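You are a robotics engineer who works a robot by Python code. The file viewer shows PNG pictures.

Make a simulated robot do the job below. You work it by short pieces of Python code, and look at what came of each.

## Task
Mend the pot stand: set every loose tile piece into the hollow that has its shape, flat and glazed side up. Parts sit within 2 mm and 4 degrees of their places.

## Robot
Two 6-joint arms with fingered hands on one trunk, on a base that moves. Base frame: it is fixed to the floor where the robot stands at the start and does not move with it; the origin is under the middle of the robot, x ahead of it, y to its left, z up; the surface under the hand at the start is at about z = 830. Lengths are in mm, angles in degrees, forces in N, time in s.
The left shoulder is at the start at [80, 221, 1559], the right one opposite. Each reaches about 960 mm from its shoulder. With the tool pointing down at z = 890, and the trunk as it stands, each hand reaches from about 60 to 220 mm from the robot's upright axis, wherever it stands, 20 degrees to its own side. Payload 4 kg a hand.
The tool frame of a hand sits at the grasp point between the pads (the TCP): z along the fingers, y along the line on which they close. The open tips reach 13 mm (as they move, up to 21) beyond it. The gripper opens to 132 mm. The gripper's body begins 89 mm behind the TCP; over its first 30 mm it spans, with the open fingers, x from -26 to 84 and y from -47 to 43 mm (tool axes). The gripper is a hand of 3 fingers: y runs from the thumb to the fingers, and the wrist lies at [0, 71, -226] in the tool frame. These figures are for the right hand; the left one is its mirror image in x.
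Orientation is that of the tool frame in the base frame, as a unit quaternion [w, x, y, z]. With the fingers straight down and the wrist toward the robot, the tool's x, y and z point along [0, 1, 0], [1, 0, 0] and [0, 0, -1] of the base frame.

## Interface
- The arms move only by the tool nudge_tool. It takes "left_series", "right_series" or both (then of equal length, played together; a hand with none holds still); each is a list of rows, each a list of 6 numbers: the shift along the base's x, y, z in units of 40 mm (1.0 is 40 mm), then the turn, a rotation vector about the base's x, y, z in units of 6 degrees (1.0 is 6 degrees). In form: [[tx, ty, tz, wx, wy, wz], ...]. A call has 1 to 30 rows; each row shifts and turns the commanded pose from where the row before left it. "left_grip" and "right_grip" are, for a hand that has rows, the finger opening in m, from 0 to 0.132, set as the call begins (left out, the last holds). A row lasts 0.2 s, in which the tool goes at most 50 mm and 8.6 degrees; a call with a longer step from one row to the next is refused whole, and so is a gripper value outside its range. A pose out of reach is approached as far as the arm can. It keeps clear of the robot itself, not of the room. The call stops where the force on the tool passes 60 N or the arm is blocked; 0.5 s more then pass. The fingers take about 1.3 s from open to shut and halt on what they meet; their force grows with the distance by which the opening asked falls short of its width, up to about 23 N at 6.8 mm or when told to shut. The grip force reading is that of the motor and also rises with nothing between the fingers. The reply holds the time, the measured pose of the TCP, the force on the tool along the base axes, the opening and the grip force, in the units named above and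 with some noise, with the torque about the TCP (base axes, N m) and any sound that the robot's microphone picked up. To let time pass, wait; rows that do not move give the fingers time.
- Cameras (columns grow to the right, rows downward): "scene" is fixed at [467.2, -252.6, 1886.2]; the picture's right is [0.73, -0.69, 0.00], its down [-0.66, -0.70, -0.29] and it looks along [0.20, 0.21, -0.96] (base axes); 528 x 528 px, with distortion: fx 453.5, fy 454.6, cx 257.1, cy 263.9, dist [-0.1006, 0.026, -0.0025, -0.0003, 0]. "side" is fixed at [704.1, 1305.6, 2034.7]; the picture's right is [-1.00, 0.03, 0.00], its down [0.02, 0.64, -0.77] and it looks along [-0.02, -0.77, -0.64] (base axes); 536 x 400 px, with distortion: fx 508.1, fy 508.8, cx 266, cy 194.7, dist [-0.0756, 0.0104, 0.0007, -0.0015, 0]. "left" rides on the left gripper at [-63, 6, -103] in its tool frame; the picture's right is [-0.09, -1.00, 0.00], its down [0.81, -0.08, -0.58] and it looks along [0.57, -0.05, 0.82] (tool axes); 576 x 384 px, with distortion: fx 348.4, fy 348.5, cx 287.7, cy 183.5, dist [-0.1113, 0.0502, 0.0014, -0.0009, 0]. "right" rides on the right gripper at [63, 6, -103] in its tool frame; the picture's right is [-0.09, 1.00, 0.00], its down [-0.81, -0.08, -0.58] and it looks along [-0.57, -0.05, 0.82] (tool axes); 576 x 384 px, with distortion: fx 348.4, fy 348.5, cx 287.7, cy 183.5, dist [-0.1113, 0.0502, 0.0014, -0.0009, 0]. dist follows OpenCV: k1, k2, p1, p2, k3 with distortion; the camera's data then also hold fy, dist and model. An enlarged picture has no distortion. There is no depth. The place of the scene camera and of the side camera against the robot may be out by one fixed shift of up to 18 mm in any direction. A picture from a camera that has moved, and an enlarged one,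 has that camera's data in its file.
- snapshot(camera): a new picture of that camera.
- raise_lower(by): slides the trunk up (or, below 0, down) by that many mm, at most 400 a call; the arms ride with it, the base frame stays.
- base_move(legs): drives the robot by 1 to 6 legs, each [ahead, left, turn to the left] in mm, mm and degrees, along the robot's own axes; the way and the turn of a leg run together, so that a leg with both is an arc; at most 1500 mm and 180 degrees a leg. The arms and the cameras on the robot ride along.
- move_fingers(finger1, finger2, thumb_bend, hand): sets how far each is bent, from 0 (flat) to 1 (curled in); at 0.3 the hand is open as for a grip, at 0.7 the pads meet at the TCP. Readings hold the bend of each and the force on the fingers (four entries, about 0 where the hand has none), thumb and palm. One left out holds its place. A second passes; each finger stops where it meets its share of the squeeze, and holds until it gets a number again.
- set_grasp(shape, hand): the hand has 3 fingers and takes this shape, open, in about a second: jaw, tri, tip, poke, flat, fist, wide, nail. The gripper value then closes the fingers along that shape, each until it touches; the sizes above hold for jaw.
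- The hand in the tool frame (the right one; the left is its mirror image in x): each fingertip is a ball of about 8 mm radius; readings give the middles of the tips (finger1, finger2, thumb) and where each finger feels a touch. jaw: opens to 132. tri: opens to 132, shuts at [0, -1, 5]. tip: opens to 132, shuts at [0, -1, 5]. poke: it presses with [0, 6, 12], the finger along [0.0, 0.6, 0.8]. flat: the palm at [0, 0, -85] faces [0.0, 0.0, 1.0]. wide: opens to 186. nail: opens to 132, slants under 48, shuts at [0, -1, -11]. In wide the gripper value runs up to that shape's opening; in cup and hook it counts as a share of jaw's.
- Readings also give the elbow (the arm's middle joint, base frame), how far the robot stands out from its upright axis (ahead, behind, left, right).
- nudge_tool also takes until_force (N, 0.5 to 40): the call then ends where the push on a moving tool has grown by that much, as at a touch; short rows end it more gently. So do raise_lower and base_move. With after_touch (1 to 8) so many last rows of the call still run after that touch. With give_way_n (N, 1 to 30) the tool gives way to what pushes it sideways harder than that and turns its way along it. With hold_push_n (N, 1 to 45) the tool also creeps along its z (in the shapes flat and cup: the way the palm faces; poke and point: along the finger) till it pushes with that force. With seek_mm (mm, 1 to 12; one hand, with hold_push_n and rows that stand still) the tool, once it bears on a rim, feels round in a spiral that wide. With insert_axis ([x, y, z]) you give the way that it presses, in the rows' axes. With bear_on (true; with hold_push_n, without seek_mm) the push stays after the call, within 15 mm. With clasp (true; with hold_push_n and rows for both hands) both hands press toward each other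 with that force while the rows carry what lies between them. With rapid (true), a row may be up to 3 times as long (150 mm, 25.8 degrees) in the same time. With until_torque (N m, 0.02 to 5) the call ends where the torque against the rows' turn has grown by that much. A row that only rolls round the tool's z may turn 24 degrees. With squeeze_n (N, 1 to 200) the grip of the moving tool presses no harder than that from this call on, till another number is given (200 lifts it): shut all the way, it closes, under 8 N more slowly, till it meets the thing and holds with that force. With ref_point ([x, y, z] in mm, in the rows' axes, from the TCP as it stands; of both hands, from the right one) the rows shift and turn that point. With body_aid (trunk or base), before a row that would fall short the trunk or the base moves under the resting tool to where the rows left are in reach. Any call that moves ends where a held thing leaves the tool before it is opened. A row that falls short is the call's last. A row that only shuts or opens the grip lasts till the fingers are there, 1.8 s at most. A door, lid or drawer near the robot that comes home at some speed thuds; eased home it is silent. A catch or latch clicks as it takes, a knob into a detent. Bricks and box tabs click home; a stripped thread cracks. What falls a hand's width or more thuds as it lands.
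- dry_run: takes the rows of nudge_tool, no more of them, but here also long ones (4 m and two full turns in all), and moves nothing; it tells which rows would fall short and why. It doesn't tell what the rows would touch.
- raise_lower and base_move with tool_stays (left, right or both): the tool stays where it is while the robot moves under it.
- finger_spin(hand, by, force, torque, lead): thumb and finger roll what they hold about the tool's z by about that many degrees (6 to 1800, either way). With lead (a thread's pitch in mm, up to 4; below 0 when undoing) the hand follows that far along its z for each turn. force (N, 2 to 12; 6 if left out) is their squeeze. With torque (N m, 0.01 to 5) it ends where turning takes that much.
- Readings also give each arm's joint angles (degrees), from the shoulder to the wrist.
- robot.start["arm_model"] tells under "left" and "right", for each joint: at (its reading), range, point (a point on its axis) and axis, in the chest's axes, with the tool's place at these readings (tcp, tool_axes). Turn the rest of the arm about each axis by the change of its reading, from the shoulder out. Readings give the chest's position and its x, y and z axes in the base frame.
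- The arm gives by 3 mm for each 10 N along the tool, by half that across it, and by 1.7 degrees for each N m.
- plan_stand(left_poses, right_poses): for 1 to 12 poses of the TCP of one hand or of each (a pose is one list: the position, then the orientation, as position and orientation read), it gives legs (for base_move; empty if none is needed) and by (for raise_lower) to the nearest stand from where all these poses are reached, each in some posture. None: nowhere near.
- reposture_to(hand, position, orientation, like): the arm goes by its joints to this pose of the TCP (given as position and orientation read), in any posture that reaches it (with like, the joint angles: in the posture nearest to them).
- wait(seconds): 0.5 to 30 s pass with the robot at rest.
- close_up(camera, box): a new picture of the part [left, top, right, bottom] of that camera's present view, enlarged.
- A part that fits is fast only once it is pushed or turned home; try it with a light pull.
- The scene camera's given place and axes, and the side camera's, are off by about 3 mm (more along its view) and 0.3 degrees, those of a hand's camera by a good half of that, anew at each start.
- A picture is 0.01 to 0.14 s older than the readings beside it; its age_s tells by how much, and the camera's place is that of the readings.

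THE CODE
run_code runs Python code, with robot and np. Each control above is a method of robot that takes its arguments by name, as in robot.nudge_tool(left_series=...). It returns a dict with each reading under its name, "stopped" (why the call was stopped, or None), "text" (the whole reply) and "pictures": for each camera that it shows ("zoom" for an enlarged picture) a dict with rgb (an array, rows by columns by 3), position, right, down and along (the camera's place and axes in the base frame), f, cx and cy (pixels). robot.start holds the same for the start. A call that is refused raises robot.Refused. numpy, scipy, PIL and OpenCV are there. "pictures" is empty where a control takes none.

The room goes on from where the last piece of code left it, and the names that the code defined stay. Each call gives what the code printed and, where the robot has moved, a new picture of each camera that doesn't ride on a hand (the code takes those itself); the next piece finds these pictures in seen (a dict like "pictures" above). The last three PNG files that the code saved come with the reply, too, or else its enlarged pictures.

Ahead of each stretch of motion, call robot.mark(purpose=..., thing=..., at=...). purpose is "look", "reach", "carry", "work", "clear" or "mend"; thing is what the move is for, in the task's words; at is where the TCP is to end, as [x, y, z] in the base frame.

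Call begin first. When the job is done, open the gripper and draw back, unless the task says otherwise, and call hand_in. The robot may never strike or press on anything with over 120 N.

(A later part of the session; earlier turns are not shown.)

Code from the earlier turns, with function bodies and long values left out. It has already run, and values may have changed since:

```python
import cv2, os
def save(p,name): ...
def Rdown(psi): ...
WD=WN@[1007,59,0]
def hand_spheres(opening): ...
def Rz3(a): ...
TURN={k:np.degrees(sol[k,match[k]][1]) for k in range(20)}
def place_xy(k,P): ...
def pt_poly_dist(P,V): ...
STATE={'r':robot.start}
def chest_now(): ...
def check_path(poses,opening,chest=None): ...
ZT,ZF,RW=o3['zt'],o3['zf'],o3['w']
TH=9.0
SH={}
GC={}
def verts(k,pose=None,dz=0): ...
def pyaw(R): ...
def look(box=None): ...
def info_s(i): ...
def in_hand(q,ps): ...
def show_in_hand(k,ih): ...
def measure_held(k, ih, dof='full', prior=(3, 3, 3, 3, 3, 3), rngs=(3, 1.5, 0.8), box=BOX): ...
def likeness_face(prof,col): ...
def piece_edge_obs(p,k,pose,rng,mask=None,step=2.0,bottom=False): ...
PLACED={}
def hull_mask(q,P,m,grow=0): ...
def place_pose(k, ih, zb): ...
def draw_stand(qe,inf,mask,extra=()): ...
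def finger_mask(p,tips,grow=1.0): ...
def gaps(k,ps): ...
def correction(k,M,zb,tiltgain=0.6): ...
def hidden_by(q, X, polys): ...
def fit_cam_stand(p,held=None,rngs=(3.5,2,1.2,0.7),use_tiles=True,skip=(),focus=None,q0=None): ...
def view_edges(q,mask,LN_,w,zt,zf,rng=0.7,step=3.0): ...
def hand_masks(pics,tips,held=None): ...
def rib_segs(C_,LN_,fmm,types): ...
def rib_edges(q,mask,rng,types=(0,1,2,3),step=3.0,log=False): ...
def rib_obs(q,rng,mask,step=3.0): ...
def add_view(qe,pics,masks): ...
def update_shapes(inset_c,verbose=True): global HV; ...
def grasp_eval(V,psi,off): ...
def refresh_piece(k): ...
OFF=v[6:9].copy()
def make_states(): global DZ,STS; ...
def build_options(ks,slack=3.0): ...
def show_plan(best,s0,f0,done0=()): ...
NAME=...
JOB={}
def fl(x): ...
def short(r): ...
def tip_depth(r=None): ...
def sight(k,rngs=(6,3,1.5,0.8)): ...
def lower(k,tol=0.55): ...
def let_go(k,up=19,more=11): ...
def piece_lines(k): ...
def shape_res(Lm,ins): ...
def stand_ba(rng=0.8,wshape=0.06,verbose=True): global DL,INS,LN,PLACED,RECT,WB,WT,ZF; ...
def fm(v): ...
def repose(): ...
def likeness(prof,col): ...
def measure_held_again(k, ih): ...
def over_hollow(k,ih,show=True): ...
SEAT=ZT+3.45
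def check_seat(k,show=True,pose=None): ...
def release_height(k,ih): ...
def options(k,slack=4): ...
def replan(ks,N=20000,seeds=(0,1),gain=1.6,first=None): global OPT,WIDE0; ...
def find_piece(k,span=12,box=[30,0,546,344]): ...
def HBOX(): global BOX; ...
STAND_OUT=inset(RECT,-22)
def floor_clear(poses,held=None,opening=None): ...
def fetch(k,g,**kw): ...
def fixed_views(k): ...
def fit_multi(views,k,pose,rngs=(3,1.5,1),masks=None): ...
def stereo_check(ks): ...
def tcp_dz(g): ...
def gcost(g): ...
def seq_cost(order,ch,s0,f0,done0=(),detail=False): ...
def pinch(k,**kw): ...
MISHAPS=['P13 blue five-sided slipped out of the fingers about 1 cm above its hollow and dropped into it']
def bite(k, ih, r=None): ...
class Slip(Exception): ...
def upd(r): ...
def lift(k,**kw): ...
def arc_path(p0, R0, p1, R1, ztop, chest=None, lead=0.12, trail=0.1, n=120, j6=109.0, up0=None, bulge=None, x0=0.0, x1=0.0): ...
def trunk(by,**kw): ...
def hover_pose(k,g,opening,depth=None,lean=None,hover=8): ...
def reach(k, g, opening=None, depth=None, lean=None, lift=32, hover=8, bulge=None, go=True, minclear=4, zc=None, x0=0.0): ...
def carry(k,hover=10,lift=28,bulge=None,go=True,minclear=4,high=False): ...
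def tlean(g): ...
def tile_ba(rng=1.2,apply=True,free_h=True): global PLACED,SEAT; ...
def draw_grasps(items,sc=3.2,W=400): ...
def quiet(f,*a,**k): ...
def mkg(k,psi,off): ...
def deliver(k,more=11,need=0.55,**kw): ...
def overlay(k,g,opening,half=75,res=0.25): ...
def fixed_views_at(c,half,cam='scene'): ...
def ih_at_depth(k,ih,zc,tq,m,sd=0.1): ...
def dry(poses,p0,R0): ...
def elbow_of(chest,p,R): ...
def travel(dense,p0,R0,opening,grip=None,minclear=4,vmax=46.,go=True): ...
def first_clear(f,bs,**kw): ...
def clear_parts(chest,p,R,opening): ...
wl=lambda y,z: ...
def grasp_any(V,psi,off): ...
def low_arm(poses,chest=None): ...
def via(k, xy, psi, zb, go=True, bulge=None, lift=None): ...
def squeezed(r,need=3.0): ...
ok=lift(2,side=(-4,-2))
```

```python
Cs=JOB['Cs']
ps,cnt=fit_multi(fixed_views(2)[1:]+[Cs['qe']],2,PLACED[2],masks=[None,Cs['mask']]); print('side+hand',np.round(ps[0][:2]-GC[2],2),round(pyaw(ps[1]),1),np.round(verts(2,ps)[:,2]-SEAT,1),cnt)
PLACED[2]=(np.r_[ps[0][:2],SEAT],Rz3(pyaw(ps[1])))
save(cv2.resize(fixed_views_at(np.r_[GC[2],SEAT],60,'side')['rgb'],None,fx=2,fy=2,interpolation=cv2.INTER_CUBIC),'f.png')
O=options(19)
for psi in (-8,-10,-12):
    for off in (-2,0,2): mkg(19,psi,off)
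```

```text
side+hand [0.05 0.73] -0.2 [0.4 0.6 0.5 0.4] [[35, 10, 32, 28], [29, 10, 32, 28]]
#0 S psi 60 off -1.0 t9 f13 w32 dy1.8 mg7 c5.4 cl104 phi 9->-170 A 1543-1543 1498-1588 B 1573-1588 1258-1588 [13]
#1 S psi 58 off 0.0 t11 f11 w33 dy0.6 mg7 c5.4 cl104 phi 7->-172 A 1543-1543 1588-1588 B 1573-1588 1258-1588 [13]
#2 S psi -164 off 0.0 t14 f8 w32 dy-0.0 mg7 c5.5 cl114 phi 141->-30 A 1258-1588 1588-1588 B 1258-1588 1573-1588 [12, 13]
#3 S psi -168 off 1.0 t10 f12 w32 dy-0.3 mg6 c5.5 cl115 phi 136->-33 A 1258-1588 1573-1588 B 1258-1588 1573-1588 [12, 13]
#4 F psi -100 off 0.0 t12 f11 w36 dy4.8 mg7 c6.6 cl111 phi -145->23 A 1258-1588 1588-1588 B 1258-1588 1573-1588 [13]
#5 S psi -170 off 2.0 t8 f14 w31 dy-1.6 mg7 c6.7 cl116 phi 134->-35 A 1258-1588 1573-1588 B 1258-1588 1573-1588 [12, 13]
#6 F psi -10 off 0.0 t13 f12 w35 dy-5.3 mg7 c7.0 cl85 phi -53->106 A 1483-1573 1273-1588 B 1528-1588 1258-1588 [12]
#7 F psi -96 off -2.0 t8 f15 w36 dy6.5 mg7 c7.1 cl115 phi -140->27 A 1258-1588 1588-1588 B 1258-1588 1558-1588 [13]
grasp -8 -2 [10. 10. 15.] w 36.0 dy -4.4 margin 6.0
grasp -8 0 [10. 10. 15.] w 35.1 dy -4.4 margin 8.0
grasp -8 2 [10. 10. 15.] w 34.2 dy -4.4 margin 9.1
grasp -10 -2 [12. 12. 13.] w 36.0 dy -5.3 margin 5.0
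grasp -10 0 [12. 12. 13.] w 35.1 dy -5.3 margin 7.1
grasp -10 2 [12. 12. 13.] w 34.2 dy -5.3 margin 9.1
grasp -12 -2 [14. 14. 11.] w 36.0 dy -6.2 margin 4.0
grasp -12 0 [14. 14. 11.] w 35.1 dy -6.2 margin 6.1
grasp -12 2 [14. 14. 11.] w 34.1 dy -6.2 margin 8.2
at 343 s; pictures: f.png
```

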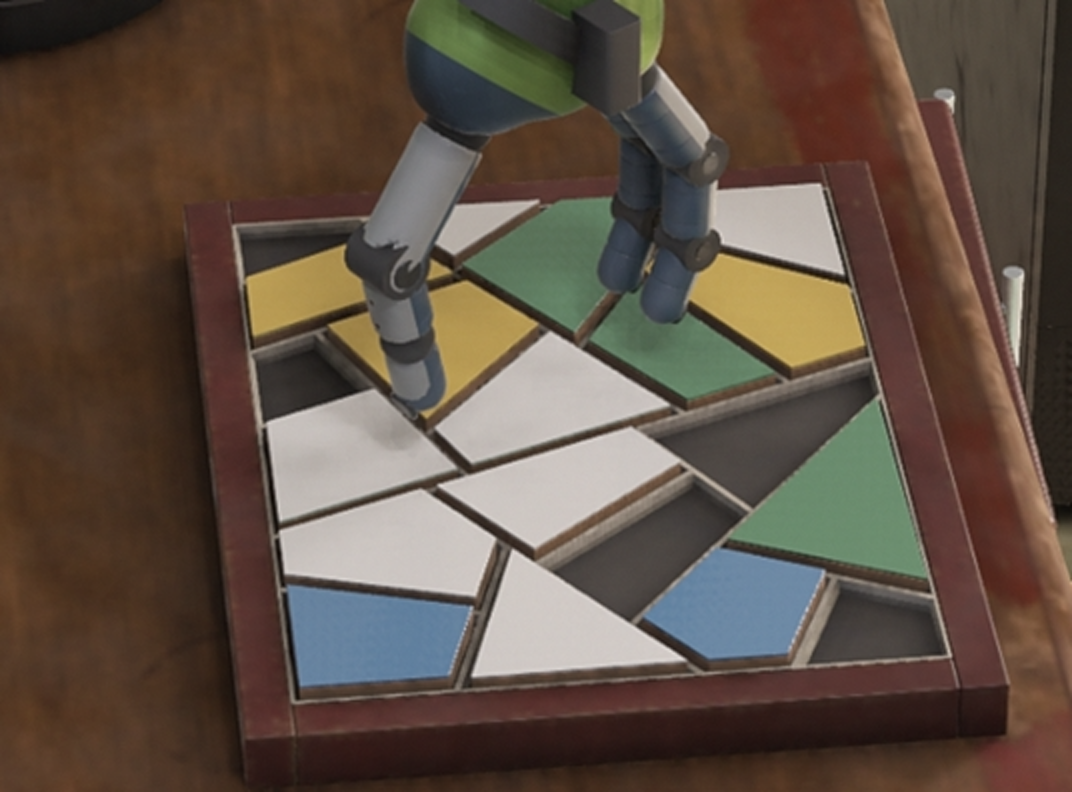

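```python
def floor_clear(poses,held=None,opening=None):
    T=np.array(STATE['r']['right_fingertips'],float); now=T+[0,0,10.5]; pts=[]
    if held is not None: pts=[now,verts(held,JOB['ih'],-TH)]
    else:
        z=15 if (STATE['r']['right_shape']=='jaw' or opening>48) else -1; y=opening/2+8; pts=[np.array([[12,y,z],[-12,y,z],[0,-y,z]])]
    out=[]; big=held is None and abs(STATE['r']['right_gripper_width']-opening)>50
    for i,(p,R) in enumerate(poses):
        P=np.vstack(pts+([now+[0,0,6*big]] if (held is None and i<8) else []))
        X=P@R.T+p-OFF; top=np.array([SEAT if pt_poly_dist(x,STAND_OUT)<8 else 847.0 if x[0]<900 else 839 for x in X]); out.append((X[:,2]-top).min())
    return np.round(out).astype(int).tolist()
g=mkg(19,-11,1.5); pg,Rg,_=hover_pose(19,g,47,-1.2)
robot.mark(purpose='reach',thing=NAME[19],at=fl(pg+OFF))
r=upd(robot.set_grasp(shape='nail',hand='right')); short(r)
try:
    b=first_clear(lambda **kw:reach(19,g,opening=47,**kw),[(0,0),(30,0),(60,0),(100,0)]); print(b)
    reach(19,g,opening=47,bulge=b); ok=sight(19); print(ok)
except AssertionError as e: print('ASSERT',e)
```

```text
grasp -11 1.5 [13. 13. 12.] w 34.4 dy -5.8 margin 8.1
 t 343.9  p [ 683.9 -332.2  888.9] yaw -141.7 [ 0.7 -0.3] F [-0.3, 0.1, 0.2] w 130.3 ff [0.0, 0.0, 0.0] tips [[12.3, 72.4, 6.2], [-12.0, 72.7, 6.1], [-0.5, -74.0, 4.0]]  [] chest z 1544.2
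(0, 0)
 path {'n': 19, 'unreach': 0, 'margins': array([ 24.,  61.,  50., 123.,   9.,  83.]), 'clear': np.float64(81.8), 'tilt': np.float64(0.8)} heights [13, 14, 14, 14, 14, 14, 14, 21, 45, 45, 45, 45, 45, 45, 45, 44, 38, 20, 7]
 t 348.2  p [612.4 314.5 855.3] yaw -11.4 [-0.3 -0.2] F [-0.3, 0.9, 0.2] w 46.9 ff [0.0, 0.0, 0.0] tips [[11.6, 31.9, -10.6], [-11.7, 32.7, -11.0], [0.0, -32.8, -12.1]]  [] chest z 1544.9
 piece moved by [ 1.1  1.2 -0. ] 0.0 {'n': 71, 'nall': 71, 'rms': 0.068, 'edges': [20, 20, 13, 18]}
True
at 348 s; pictures: scene, side, sight.png
```

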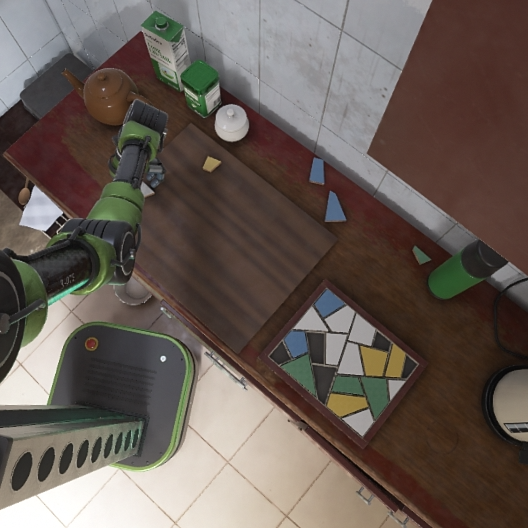

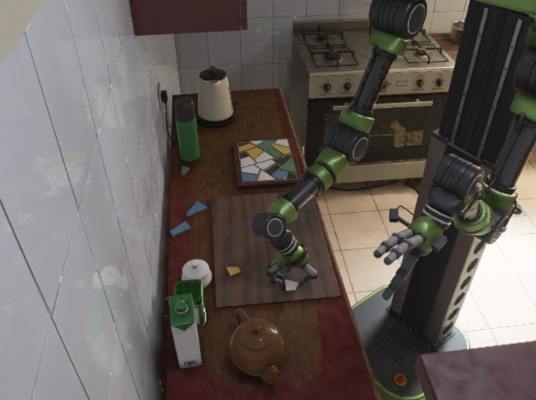

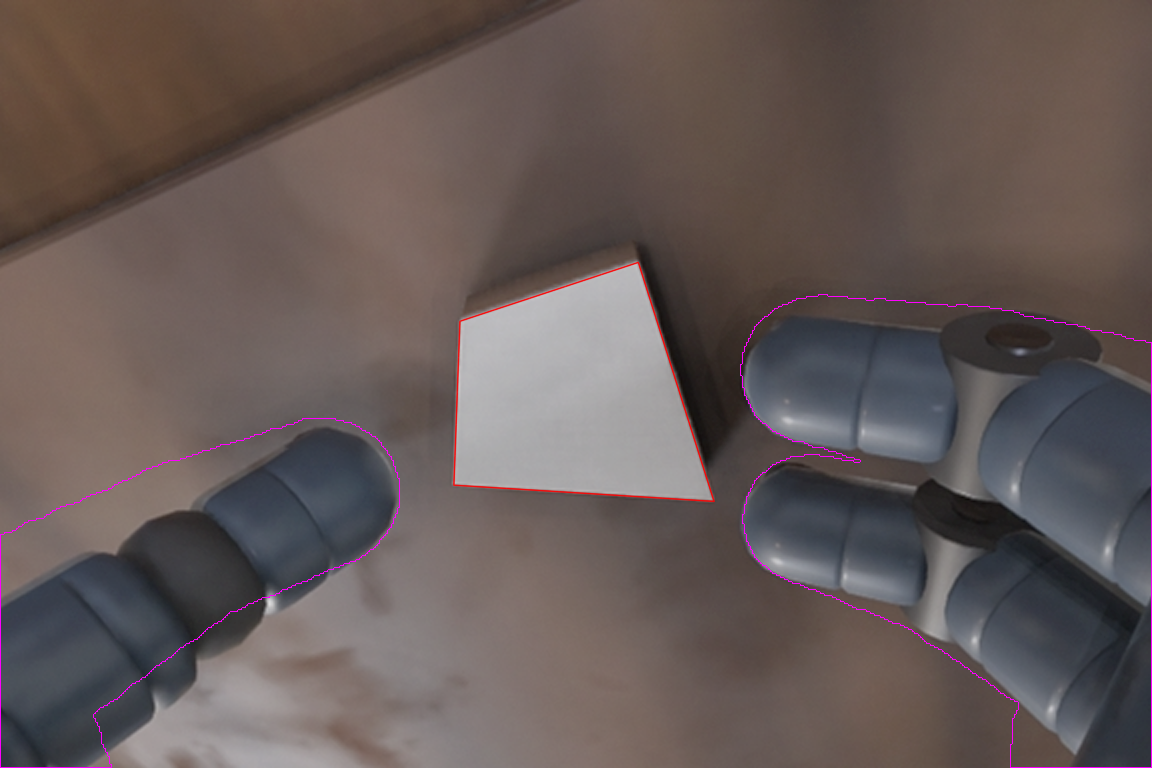

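```python
ok=pinch(19,shift=Rdown(-11)[:,1]*0.8); print(ok)
if ok: ok=lift(19); print('lift',ok)
```

```text
down [ -0.1  -0.6 -18.3]
 t 350.3 STOP stopped in row 8 (right hand): the force on the tool changed by as muc p [611.8 314.4 836.5] yaw -11.0 [ 0.2 -0. ] F [-0.2, -0.4, 0.7] w 47.0 ff [0.0, 0.0, 0.5] tips [[11.6, 31.9, -10.6], [-11.7, 32.7, -11.0], [0.0, -32.8, -12.1]] [None, None, [-4.2, -33.1, -1.6]] [] chest z 1544.8
 t 352.0  p [611.5 314.7 836.2] yaw -11.0 [ 0.2 -0.1] F [0.2, -0.2, 1.2] w 31.3 ff [1.7, 2.4, 4.7] tips [[12.5, 21.4, -11.1], [-12.1, 25.1, -10.7], [0.5, -24.7, -11.7]] [[9.7, 13.8, -10.1], [-12.7, 19.0, -11.3], [-2.6, -19.8, -9.5]] [] chest z 1544.9
grasp point in tool [ -0.99  -1.44 -10.1 ] turn [ 0.08 -0.12  2.61]
   {'n': 47, 'nall': 47, 'rms': 0.028, 'edges': [5, 20, 2, 20]} grip force 5.2
True
 bite at the pinch [1.  0.6 1.6]
 t 353.0  p [611.6 314.7 847.2] yaw -11.0 [ 0.2 -0.1] F [0.8, -0.2, -0.7] w 31.3 ff [1.9, 2.3, 4.0] tips [[12.5, 21.4, -11.1], [-12.1, 25.1, -10.7], [0.5, -24.7, -11.7]] [[9.3, 14.3, -10.3], [-13.8, 18.4, -9.6], [-1.5, -19.5, -10.3]] [] chest z 1544.9
grasp point in tool [-0.89 -1.52 -9.92] turn [0.61 0.42 2.65]
   {'n': 50, 'nall': 50, 'rms': 0.027, 'edges': [5, 20, 2, 23]}
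 bite [1.2 1.1 1.6]
lift True
at 353 s; pictures: scene, side, held.png
```

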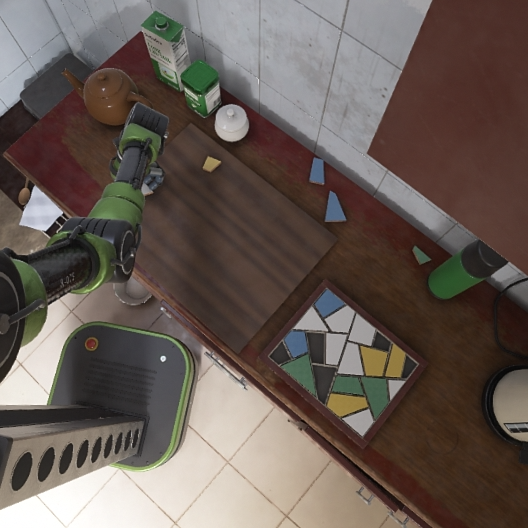

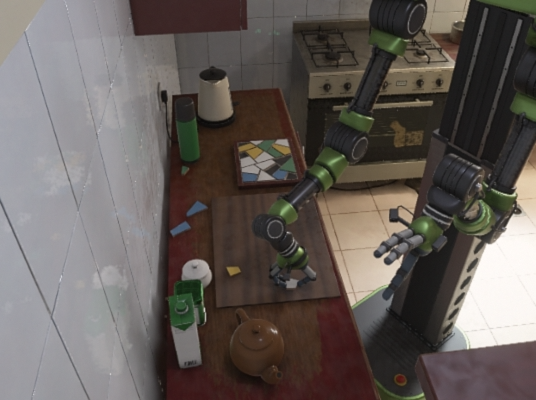

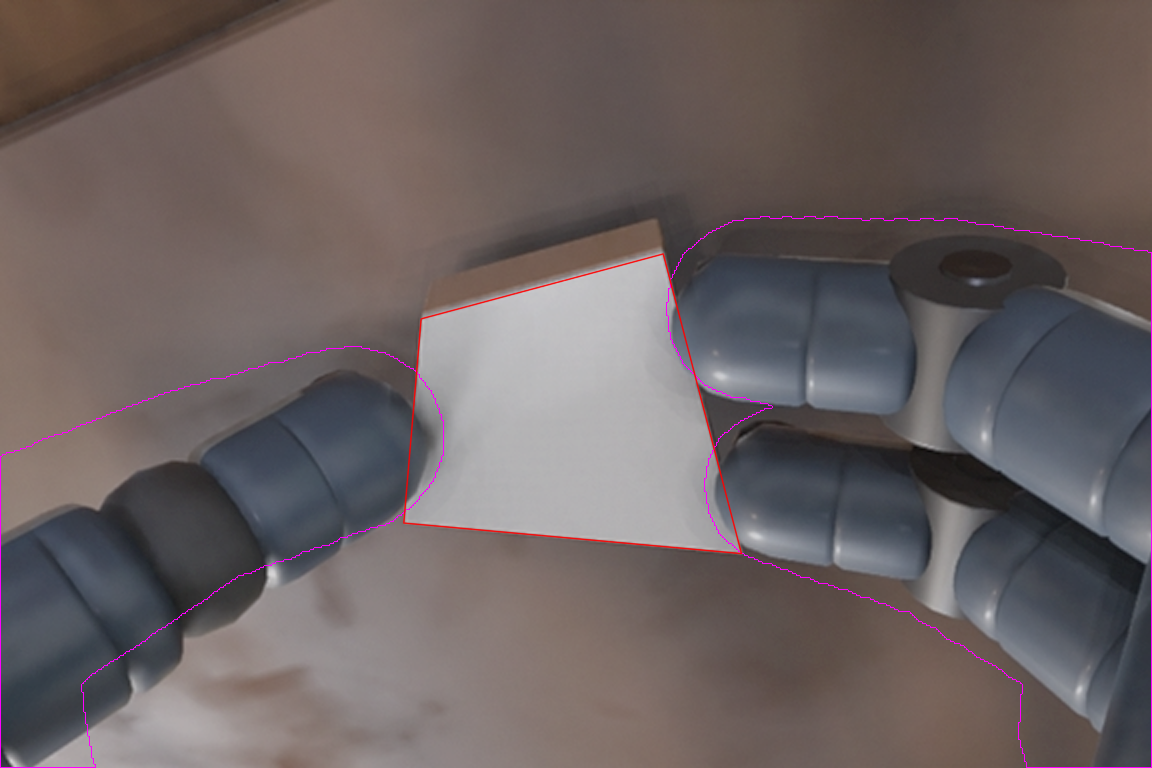

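```python
try:
    b=first_clear(lambda **kw:carry(19,hover=11,lift=30,**kw),[(0,0),(30,0),(60,0),(100,0),(140,0)]); print(b)
    deliver(19,more=8,lift=30,hover=11,bulge=b)
except AssertionError as e: print('ASSERT',e)
```

```text
(0, 0)
 path {'n': 17, 'unreach': 0, 'margins': array([ 48.,  52.,  46., 124.,   6.,  73.]), 'clear': np.float64(87.2), 'tilt': np.float64(18.5)} heights [18, 30, 30, 28, 27, 26, 26, 26, 27, 29, 31, 33, 33, 33, 24, 18, 7]
 t 357.0  p [ 575.1 -214.8  861.8] yaw 84.2 [ 0.2 -0.4] F [0.3, 0.0, -0.1] w 31.7 ff [1.5, 2.2, 3.5] tips [[11.4, 19.5, -10.7], [-13.0, 23.4, -12.4], [0.5, -24.7, -11.7]] [[10.6, 13.4, -10.4], [-12.8, 18.2, -10.3], [-2.0, -19.5, -9.7]] [] chest z 1545.0
   in hand [-0.9 -1.6 -9.8] 46 46 0.037 | stand 440 244 291 0.132 [-0.35 -0.41  0.3 ] | over hollow [-1.14 -0.26 11.4 ] [ 1.7 -1.4 -0.1] gaps [1.5 2.5 1.3 0.7]
 release at 3.3 [0.0, -0.6, 3.3]
 t 357.9  p [ 576.1 -214.5  856.5] yaw 84.2 [-0.6  0.3] F [-0.1, -0.5, -0.5] w 31.7 ff [1.4, 2.3, 3.5] tips [[11.4, 19.5, -10.7], [-13.0, 23.4, -12.4], [0.5, -24.7, -11.7]] [[10.2, 14.3, -10.1], [-12.7, 17.7, -10.9], [-1.9, -17.9, -10.1]] [] chest z 1545.0
   in hand [-1.  -1.6 -9.7] 46 46 0.028 | stand 400 231 255 0.136 [ 0.41 -0.19  0.59] | over hollow [ 0.56 -0.14  5.55] [ 0.9 -0.8 -0.1] gaps [1.7 1.  1.9 2.3]
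 t 358.9  p [ 575.7 -214.7  854.5] yaw 84.2 [-0.6  0.3] F [-0.3, 1.2, -1.5] w 31.7 ff [1.4, 2.3, 3.5] tips [[11.4, 19.5, -10.7], [-13.0, 23.4, -12.4], [0.5, -24.7, -11.7]] [[10.3, 13.1, -9.7], [-13.4, 17.4, -11.1], [-2.9, -19.1, -9.7]] [] chest z 1545.0
   in hand [-1.  -1.7 -9.7] 46 46 0.024 | stand 395 223 245 0.119 [-0.25 -0.99  0.91] | over hollow [-0.6  -0.7   3.18] [ 0.8 -0.8 -0.1] gaps [2.1 1.9 0.9 1.1]
least gap 0.92
 t 360.9  p [ 576.7 -215.   873.3] yaw 84.2 [-0.6  0.3] F [-1.1, 0.5, 0.6] w 42.3 ff [0.1, 0.1, 0.0] tips [[11.4, 28.9, -10.6], [-12.1, 29.3, -11.3], [-0.2, -30.2, -12.0]]  [] chest z 1545.0
  stand 517 266 368 0.154 | free fit corner heights [ 0.2  0.2 -0.   0.1] {'n': 65, 'nall': 65, 'rms': 0.018, 'edges': [20, 20, 13, 12]}
  flat fit [ 0.68 -0.44] -0.92 gaps [1.84 0.48 1.21 2.12] 65 65 0.023 SEATED
at 361 s; pictures: scene, side, over.png, seat.png
```

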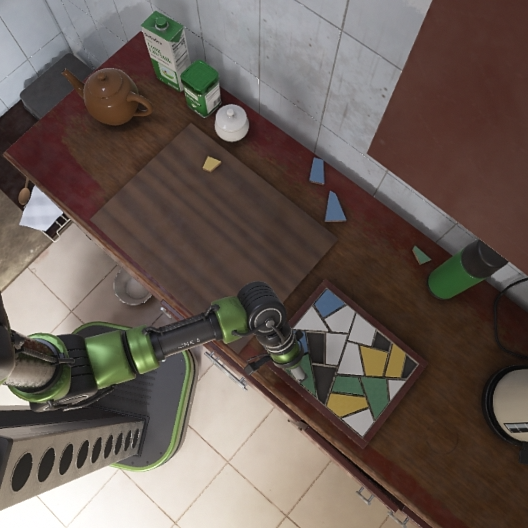

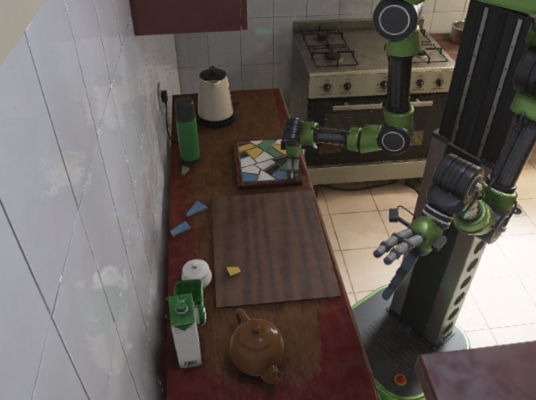

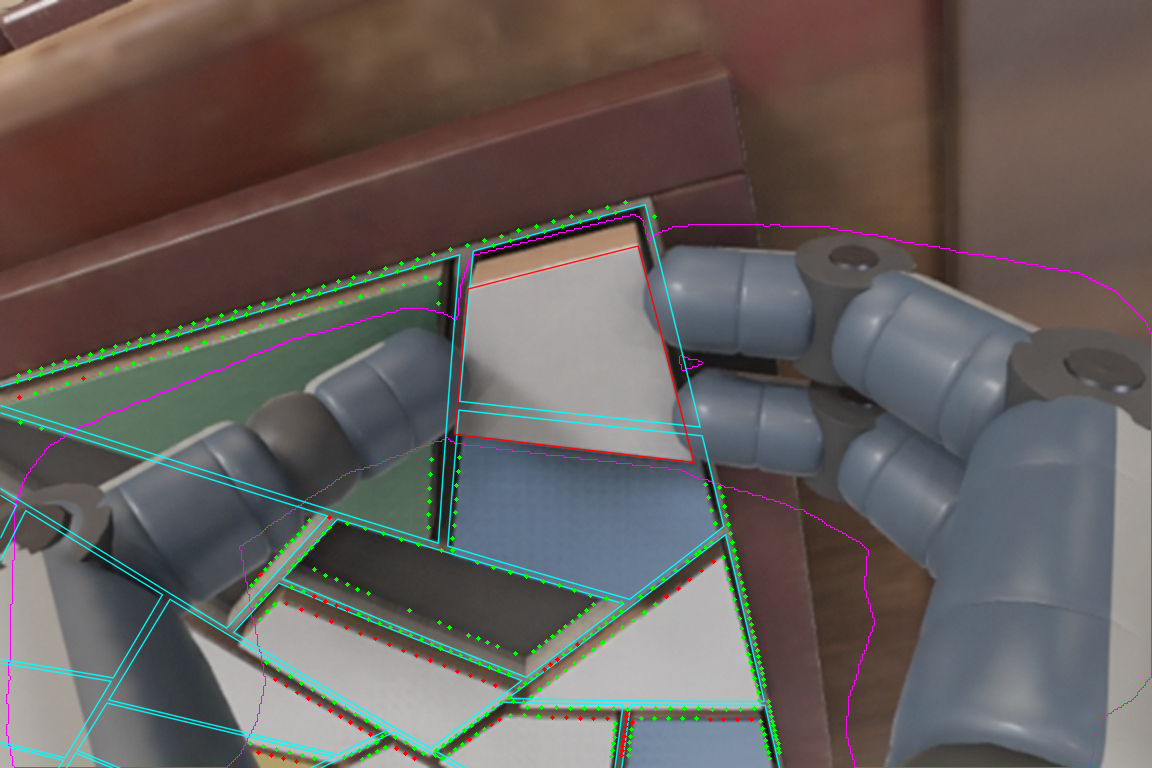

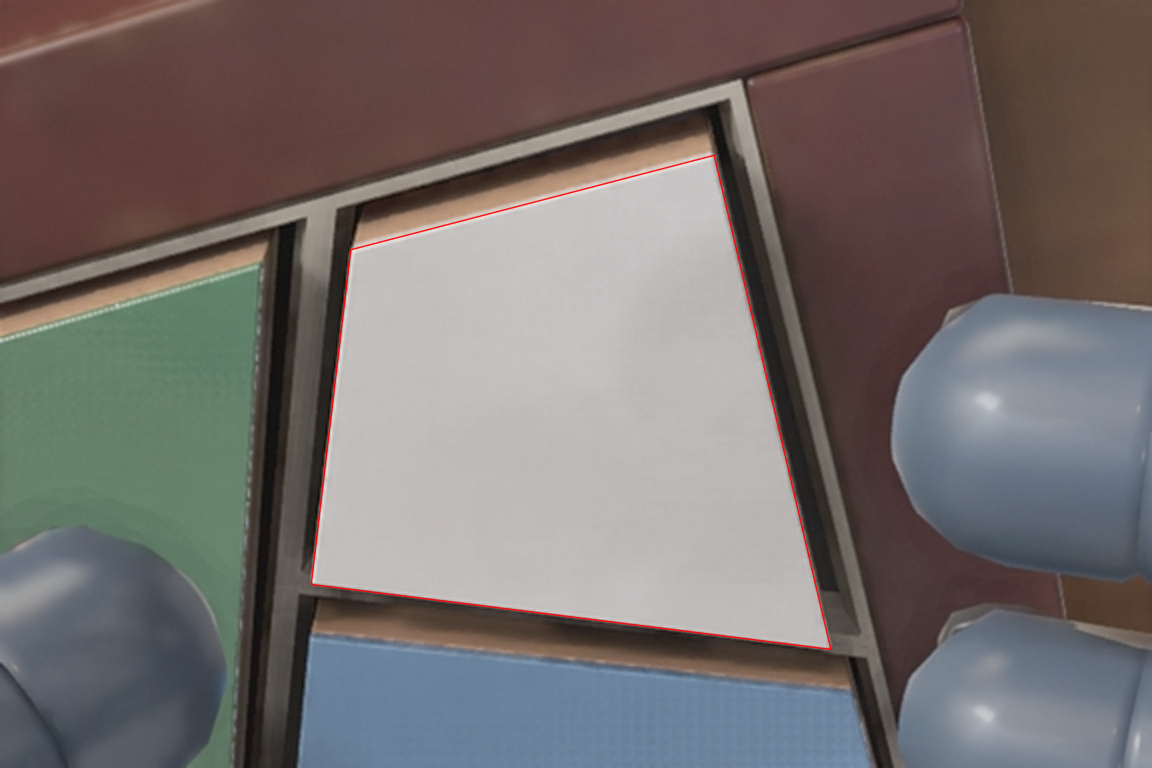

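```python
_hs_jaw=hand_spheres
def hand_spheres(opening,shape=None):
    S=_hs_jaw(opening)
    if (shape or SHAPE[0])=='nail' and opening<=48:
        t=opening/2+8; S=np.vstack([S[:8]]+[[(x,s*t,-10,9),(x,s*(t+17),-22,10),(x,s*(t*0.8+40),-45,11),(x,s*(t*0.4+33),-70,10)] for x,s in ((12,1),(-12,1),(0,-1))])
    return S
SHAPE=['nail']; WD+=2.0
g=mkg(4,140,-3); print(np.round(g['tips'],1)); ch=chest_now()
p1=np.r_[place_xy(4,g['ctr']),ZT+3]+OFF; R1=Rdown(g['psi']+TURN[4])
for zc in (1560,1575,1587): print(zc,check_path([(p1,R1),(p1+[0,0,8],R1)],38,(ch[0]+[0,0,zc-ch[0][2]],ch[1])))
try:
    b=first_clear(lambda **kw:reach(4,g,opening=47,zc=1485,**kw),[(0,0),(30,0),(0,30)]); print(b)
    reach(4,g,opening=47,zc=1485,bulge=b); ok=sight(4); print(ok)
except AssertionError as e: print('ASSERT',e)
```

```text
grasp 140 -3 [-15. -15. -14.] w 35.9 dy 6.3 margin 19.8
[[896.1 -41. ]
 [916.4 -26.6]
 [946.  -67.2]]
1560 {'n': 2, 'unreach': 0, 'margins': array([ 26.,  85.,  50., 161.,   1., 168.]), 'clear': np.float64(178.5), 'tilt': 0}
1575 {'n': 2, 'unreach': 0, 'margins': array([ 26.,  86.,  45., 161.,   5., 168.]), 'clear': np.float64(178.6), 'tilt': 0}
1587 {'n': 2, 'unreach': 0, 'margins': array([ 26.,  88.,  40., 161.,   8., 168.]), 'clear': np.float64(178.7), 'tilt': 0}
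(0, 0)
 low end {'n': 2, 'unreach': 0, 'margins': array([ 74.,  90.,  35., 127.,  64.,  51.]), 'clear': np.float64(36.9), 'tilt': np.float64(0.0)}
 path {'n': 11, 'unreach': 0, 'margins': array([ 52.,  54.,  44., 124.,  39.,  50.]), 'clear': np.float64(36.9), 'tilt': np.float64(0.7)} heights [22, 25, 30, 34, 38, 42, 52, 55, 60, 63, 64]
 t 363.6  p [927.5 -49.5 907.6] yaw 140.2 [-0.2 -0.1] F [0.4, -0.7, 0.0] w 46.7 ff [0.0, 0.0, 0.1] tips [[11.8, 31.7, -10.8], [-12.2, 30.8, -11.1], [0.1, -31.7, -11.4]]  [] chest z 1543.0
 t 365.1  p [928.5 -50.2 848. ] yaw 140.2 [-0.2 -0.1] F [0.1, -0.4, 0.5] w 46.7 ff [0.0, 0.1, 0.0] tips [[11.8, 31.7, -10.8], [-12.2, 30.8, -11.1], [0.1, -31.7, -11.4]]  [] chest z 1485.5
 piece moved by [-0.2  0.6 -0.8] -0.1 {'n': 133, 'nall': 133, 'rms': 0.038, 'edges': [7, 36, 50, 40]}
True
at 365 s; pictures: scene, side, sight.png
```

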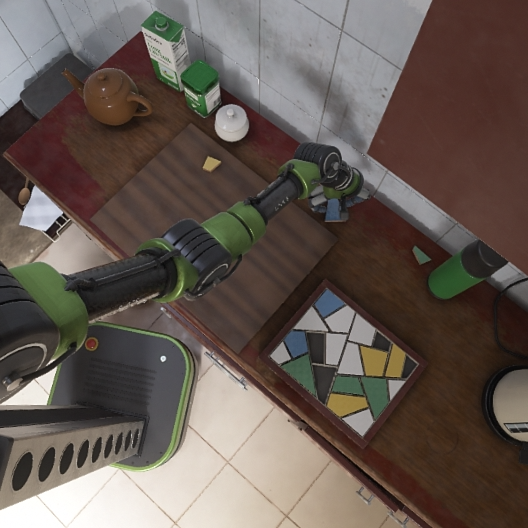

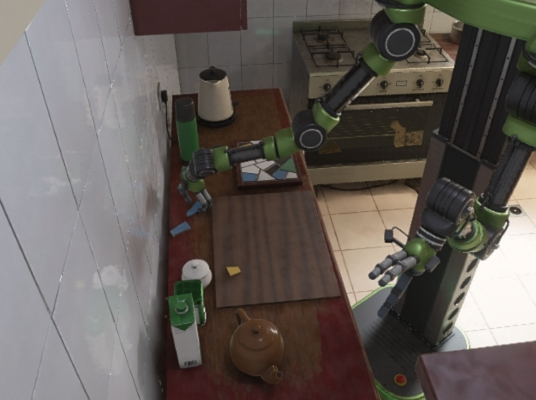

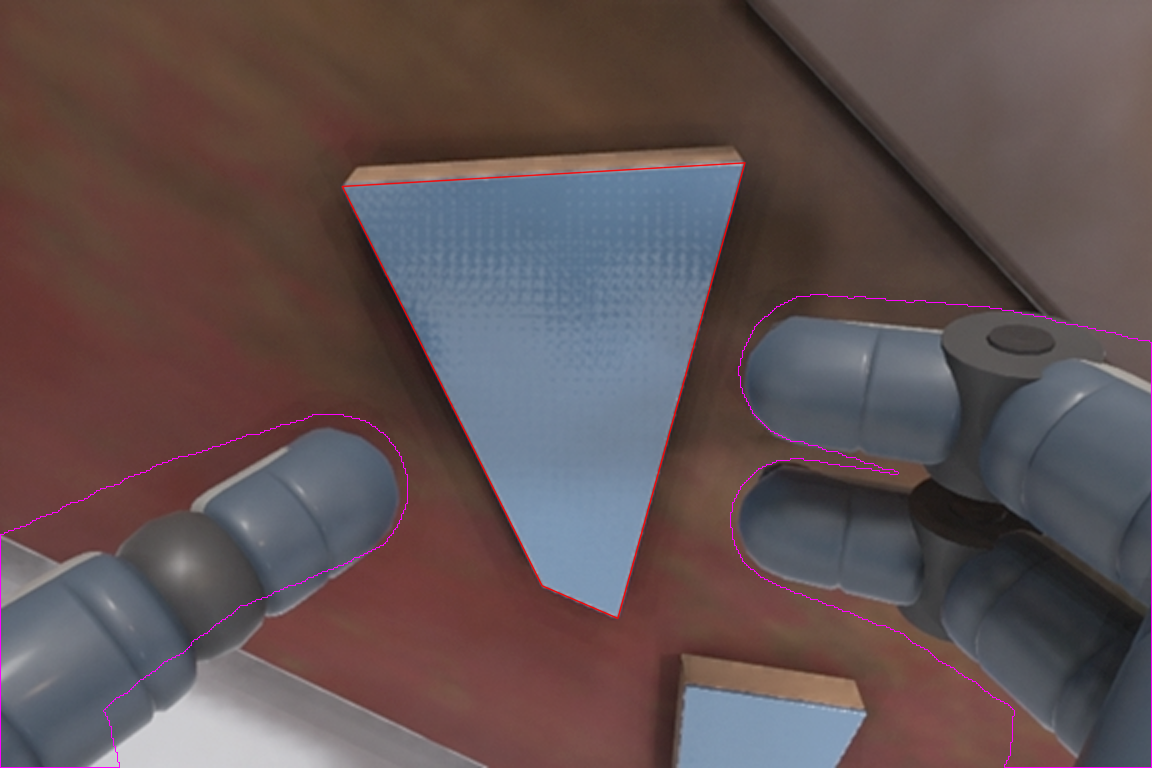

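```python
ok=pinch(4,shift=Rdown(140)[:,1]*1.2); print(ok)
if ok: ok=lift(4); print('lift',ok)
```

```text
down [  0.6   1.  -19.9]
 t 367.4 STOP stopped in row 9 (right hand): the force on the tool changed by as muc p [930.5 -48.7 828.4] yaw 139.8 [0.1 0.3] F [0.2, -0.4, 2.4] w 47.5 ff [0.0, 0.0, 1.6] tips [[11.8, 31.7, -10.8], [-12.2, 30.8, -11.1], [0.1, -31.7, -11.4]] [None, None, [-1.0, -32.5, -0.8]] [] chest z 1485.4
 t 368.8  p [930.6 -49.1 828.3] yaw 139.8 [0.1 0.3] F [0.6, 0.0, 0.7] w 31.2 ff [2.8, 1.3, 5.3] tips [[12.1, 26.1, -10.3], [-11.4, 21.2, -10.6], [0.0, -25.1, -11.7]] [[13.6, 19.0, -9.5], [-10.5, 14.2, -10.3], [1.3, -19.6, -8.5]] [] chest z 1485.4
grasp point in tool [  1.21  -1.38 -10.06] turn [-0.54 -0.18 -1.77]
   {'n': 107, 'nall': 107, 'rms': 0.025, 'edges': [7, 26, 50, 24]} grip force 4.7
True
 bite at the pinch [0.1 0.4 1.8]
 t 369.8  p [928.  -47.7 840.2] yaw 139.8 [0.1 0.3] F [0.2, 0.1, -0.4] w 31.1 ff [2.6, 2.0, 4.4] tips [[12.3, 25.1, -10.7], [-11.5, 19.7, -11.5], [0.0, -25.1, -11.7]] [[13.1, 19.3, -10.7], [-10.1, 14.3, -9.7], [2.0, -18.0, -10.1]] [] chest z 1485.4
grasp point in tool [ 1.31 -1.45 -9.81] turn [-0.27 -0.86 -1.69]
   {'n': 104, 'nall': 104, 'rms': 0.024, 'edges': [7, 26, 50, 21]}
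 bite [1.  1.4 2. ]
lift True
at 370 s; pictures: scene, side, held.png
```

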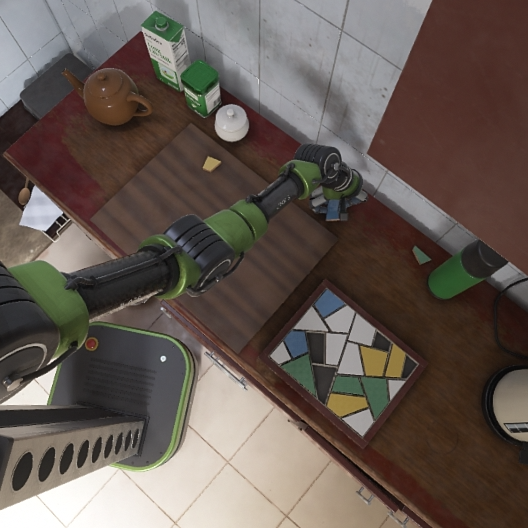

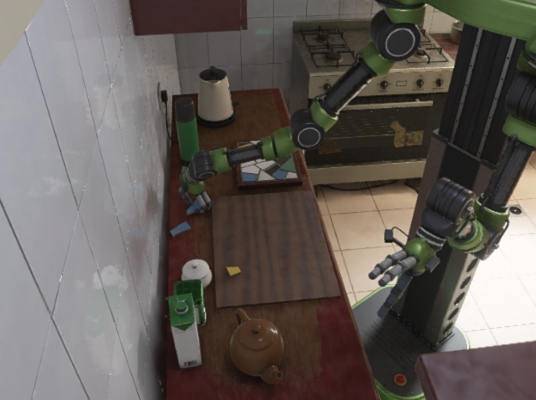

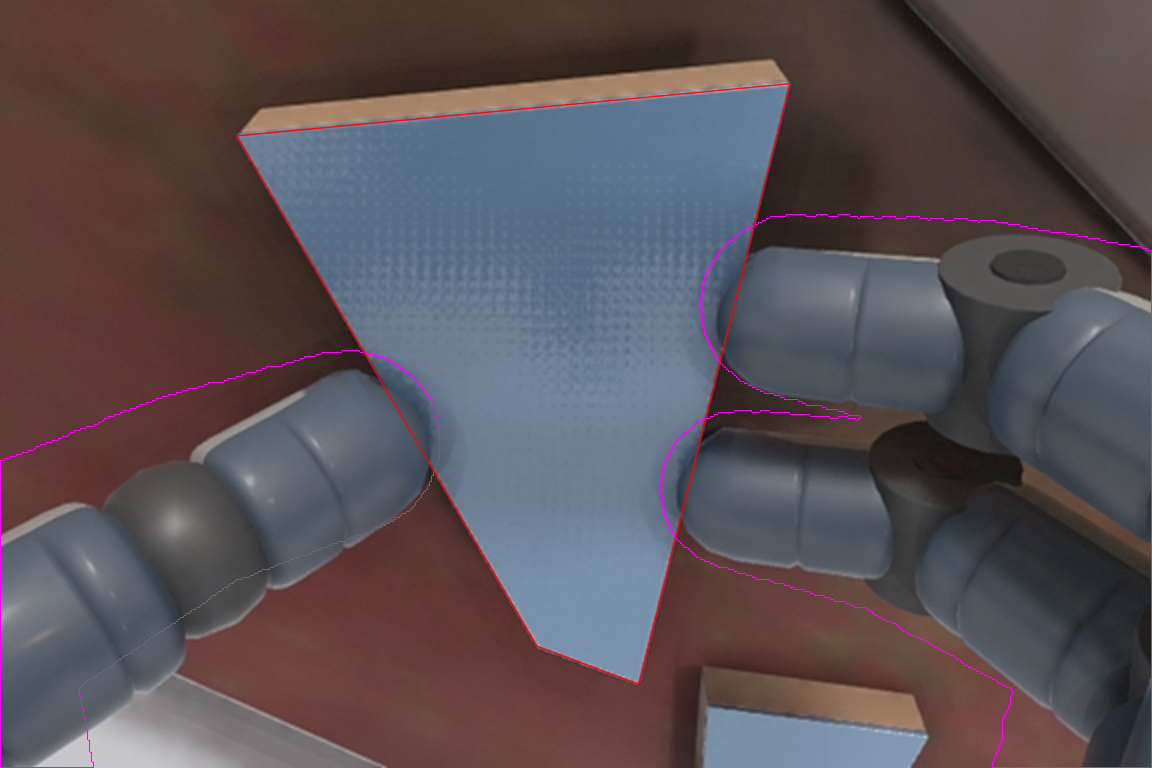

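```python
ch=chest_now(); best=[]
for xy in ((790,-150),(760,-170),(740,-190)):
    for psi in (50,65,80):
        pv=np.r_[xy,864.]; c_=[check_path([(pv,Rdown(psi))],36,(ch[0]+[0,0,z-ch[0][2]],ch[1])) for z in (1485,1582)]
        print(xy,psi,[(c['unreach'],c['margins'][[2,4]].tolist()) for c in c_])
```

```text
(790, -150) 50 [(0, [60.0, 8.0]), (0, [24.0, 29.0])]
(790, -150) 65 [(0, [65.0, 15.0]), (0, [35.0, 33.0])]
(790, -150) 80 [(0, [70.0, 23.0]), (0, [43.0, 39.0])]
(760, -170) 50 [(0, [68.0, 8.0]), (0, [40.0, 25.0])]
(760, -170) 65 [(0, [72.0, 15.0]), (0, [47.0, 31.0])]
(760, -170) 80 [(0, [69.0, 24.0]), (0, [53.0, 38.0])]
(740, -190) 50 [(0, [72.0, 9.0]), (0, [46.0, 25.0])]
(740, -190) 65 [(0, [69.0, 16.0]), (0, [52.0, 31.0])]
(740, -190) 80 [(0, [65.0, 25.0]), (0, [57.0, 39.0])]
at 370 s; pictures: none, as the robot has not moved
```

```python
try:
    via(4,(790,-150),60,SEAT+11)
    r=trunk(1582-STATE['r']['chest position'][2],tool_stays='right')
    tq,m,ih,info=measure_held_again(4,JOB['ih']); JOB['ih']=ih; show_in_hand(4,ih); print(bite(4,ih),info_s(info))
    deliver(4,more=8,lift=24,hover=11)
except AssertionError as e: print('ASSERT',e)
```

```text
path {'n': 12, 'unreach': 0, 'margins': array([ 65.,  87.,  47., 124.,  13.,  50.]), 'clear': np.float64(43.1), 'tilt': np.float64(0.3)} heights [11, 17, 18, 18, 18, 18, 18, 18, 10, 10, 10, 10]
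 t 372.6  p [ 792.9 -149.4  866.2] yaw 59.7 [ 0.2 -0.3] F [0.8, -1.0, -0.2] w 31.2 ff [2.5, 1.8, 4.2] tips [[12.3, 25.1, -10.7], [-11.5, 19.7, -11.5], [0.0, -25.1, -11.7]] [[13.2, 18.9, -9.8], [-9.7, 14.7, -9.6], [2.3, -17.9, -10.1]] [] chest z 1485.4
 t 374.7  p [ 792.4 -151.8  865.1] yaw 59.9 [-0.2 -0.3] F [0.5, 0.0, -1.2] w 31.2 ff [2.5, 1.7, 4.1] tips [[12.3, 25.1, -10.7], [-11.5, 19.7, -11.5], [0.0, -25.1, -11.7]] [[13.1, 18.5, -9.7], [-10.8, 13.9, -10.1], [2.4, -17.5, -9.6]] [] chest z 1582.0
grasp point in tool [ 1.31 -1.5  -9.64] turn [-0.34 -0.87 -1.67]
[1.1 1.6 2.1] {'n': 105, 'nall': 105, 'rms': 0.029, 'edges': [7, 27, 50, 21]}
 path {'n': 17, 'unreach': 0, 'margins': array([ 25.,  81.,  37., 128.,   5., 116.]), 'clear': np.float64(118.7), 'tilt': np.float64(5.9)} heights [18, 19, 19, 20, 20, 20, 20, 20, 20, 20, 19, 17, 17, 17, 15, 15, 7]
 t 376.7 STOP stopped in row 8 (right hand): the held thing left the tool; the comma p [ 724.5 -213.7  876.3] yaw 21.5 [-0.   0.2] F [-0.1, 0.4, -0.9] w 17.7 ff [0.0, 0.0, 0.0] tips [[11.4, 17.8, -11.6], [-11.9, 15.1, -11.2], [-0.1, -19.5, -12.0]]  [] chest z 1582.0
Traceback (most recent call last):
  File "code98", line 2, in deliver
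    kw.setdefault('hover',11); carry(k,**kw); gm=lower(k); print('least gap',round(gm,2))
                               ~~~~~^^^^^^^^
  File "code89", line 47, in carry
    return travel(arc_path(p0,R0,p1,R1,zt,bulge=bulge,x0=x0),p0,R0,LG[k]['w'],go=go,minclear=minclear)
  File "code108", line 15, in travel
    r=upd(robot.nudge_tool(right_series=rows,**kw)); short(r)
  File "code81", line 12, in upd
    if r.get('stopped') and 'left the tool' in r['stopped']: short(r); raise Slip(r['stopped'])
                                                                       ^^^^^^^^^^^^^^^^^^^^^^^^
Slip: stopped in row 8 (right hand): the held thing left the tool; the commanded pose is now the measured one
at 377 s; pictures: scene, side, 801_zoom.png
```

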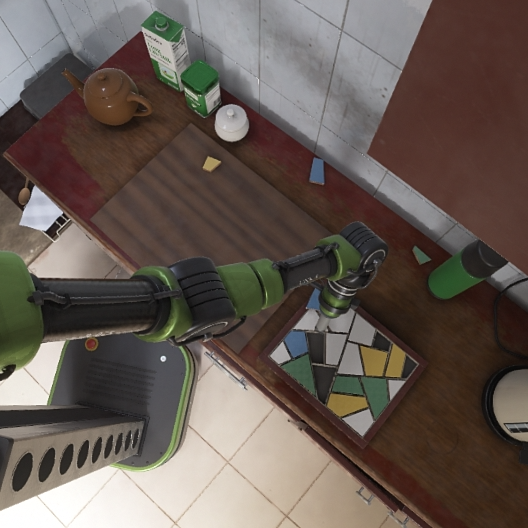

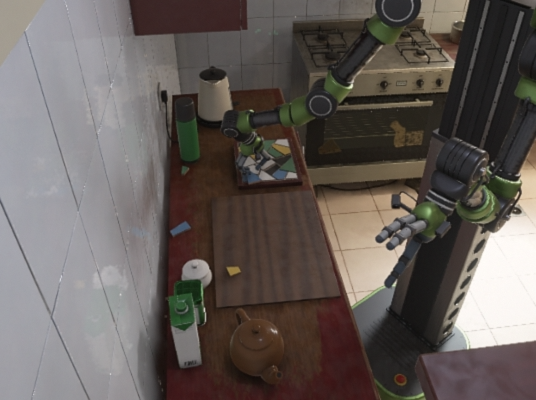

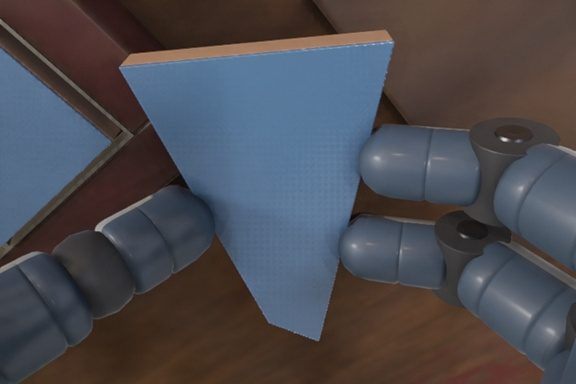

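```python
MISHAPS.append('P4 blue wedge slipped out mid-carry, fell about 2 cm on the stand')
pic=look(); save(cv2.resize(pic['rgb'],None,fx=2,fy=2,interpolation=cv2.INTER_CUBIC),'h.png')
c=np.array([715,-195,SEAT]); vS=fixed_views_at(c,90,'scene'); vD=fixed_views_at(c,90,'side')
save(np.hstack([cv2.resize(vS['rgb'],(760,760),interpolation=cv2.INTER_CUBIC),cv2.resize(vD['rgb'],(1018,760),interpolation=cv2.INTER_CUBIC)]),'f.png'); print(GC[4],np.round(SH[4],1))
print(STATE['r']['text'][-900:])
```

```text
[ 605.99092886 -320.5726198 ] [[-35.1 -36.8]
 [-36.6 -20.8]
 [  6.9  40.6]
 [ 40.1  -0.7]]
4.5, -213.7, 876.3]
right_orientation: [-0.001, 0.563, 0.827, -0.001]
right_force: [-0.1, 0.4, -0.9]
right_wrist_torque: [0.02, 0.02, 0.04]
right_gripper_width: 17.7
right_finger_force: 0.1
right_shape: nail
right_bend: [0.7, 0.71, 0.49]
right_finger forces: [0.0, 0.0, 0.1, 0.0, 0.0, 0.1]
right_fingertips: [[11.4, 17.8, -11.6], [-11.9, 15.1, -11.2], [-0.1, -19.5, -12.0]]
right_joint angles: [54.4, 23.5, 0.0, 47.0, -25.0, -101.9, -38.5]
right_elbow: [496.1, -90.2, 1252.9]
right joints allow a turn about the tool's z of: [220.0, -130.0]
trunk travel left (down, up): [-834.0, 6.0]
robot x, y, heading: [124.8, 100.3, 35.8]
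stands out: [651.0, 290.0, 297.0, 684.0]
chest position: [130.4, 102.9, 1582.0]
chest axes: [[0.8118, 0.5839, -0.0022], [-0.5839, 0.8118, 0.0009], [0.0023, 0.0006, 1.0]]
stopped in row 8 (right hand): the held thing left the tool; the commanded pose is now the measured one
at 377 s; pictures: h.png, f.png
```

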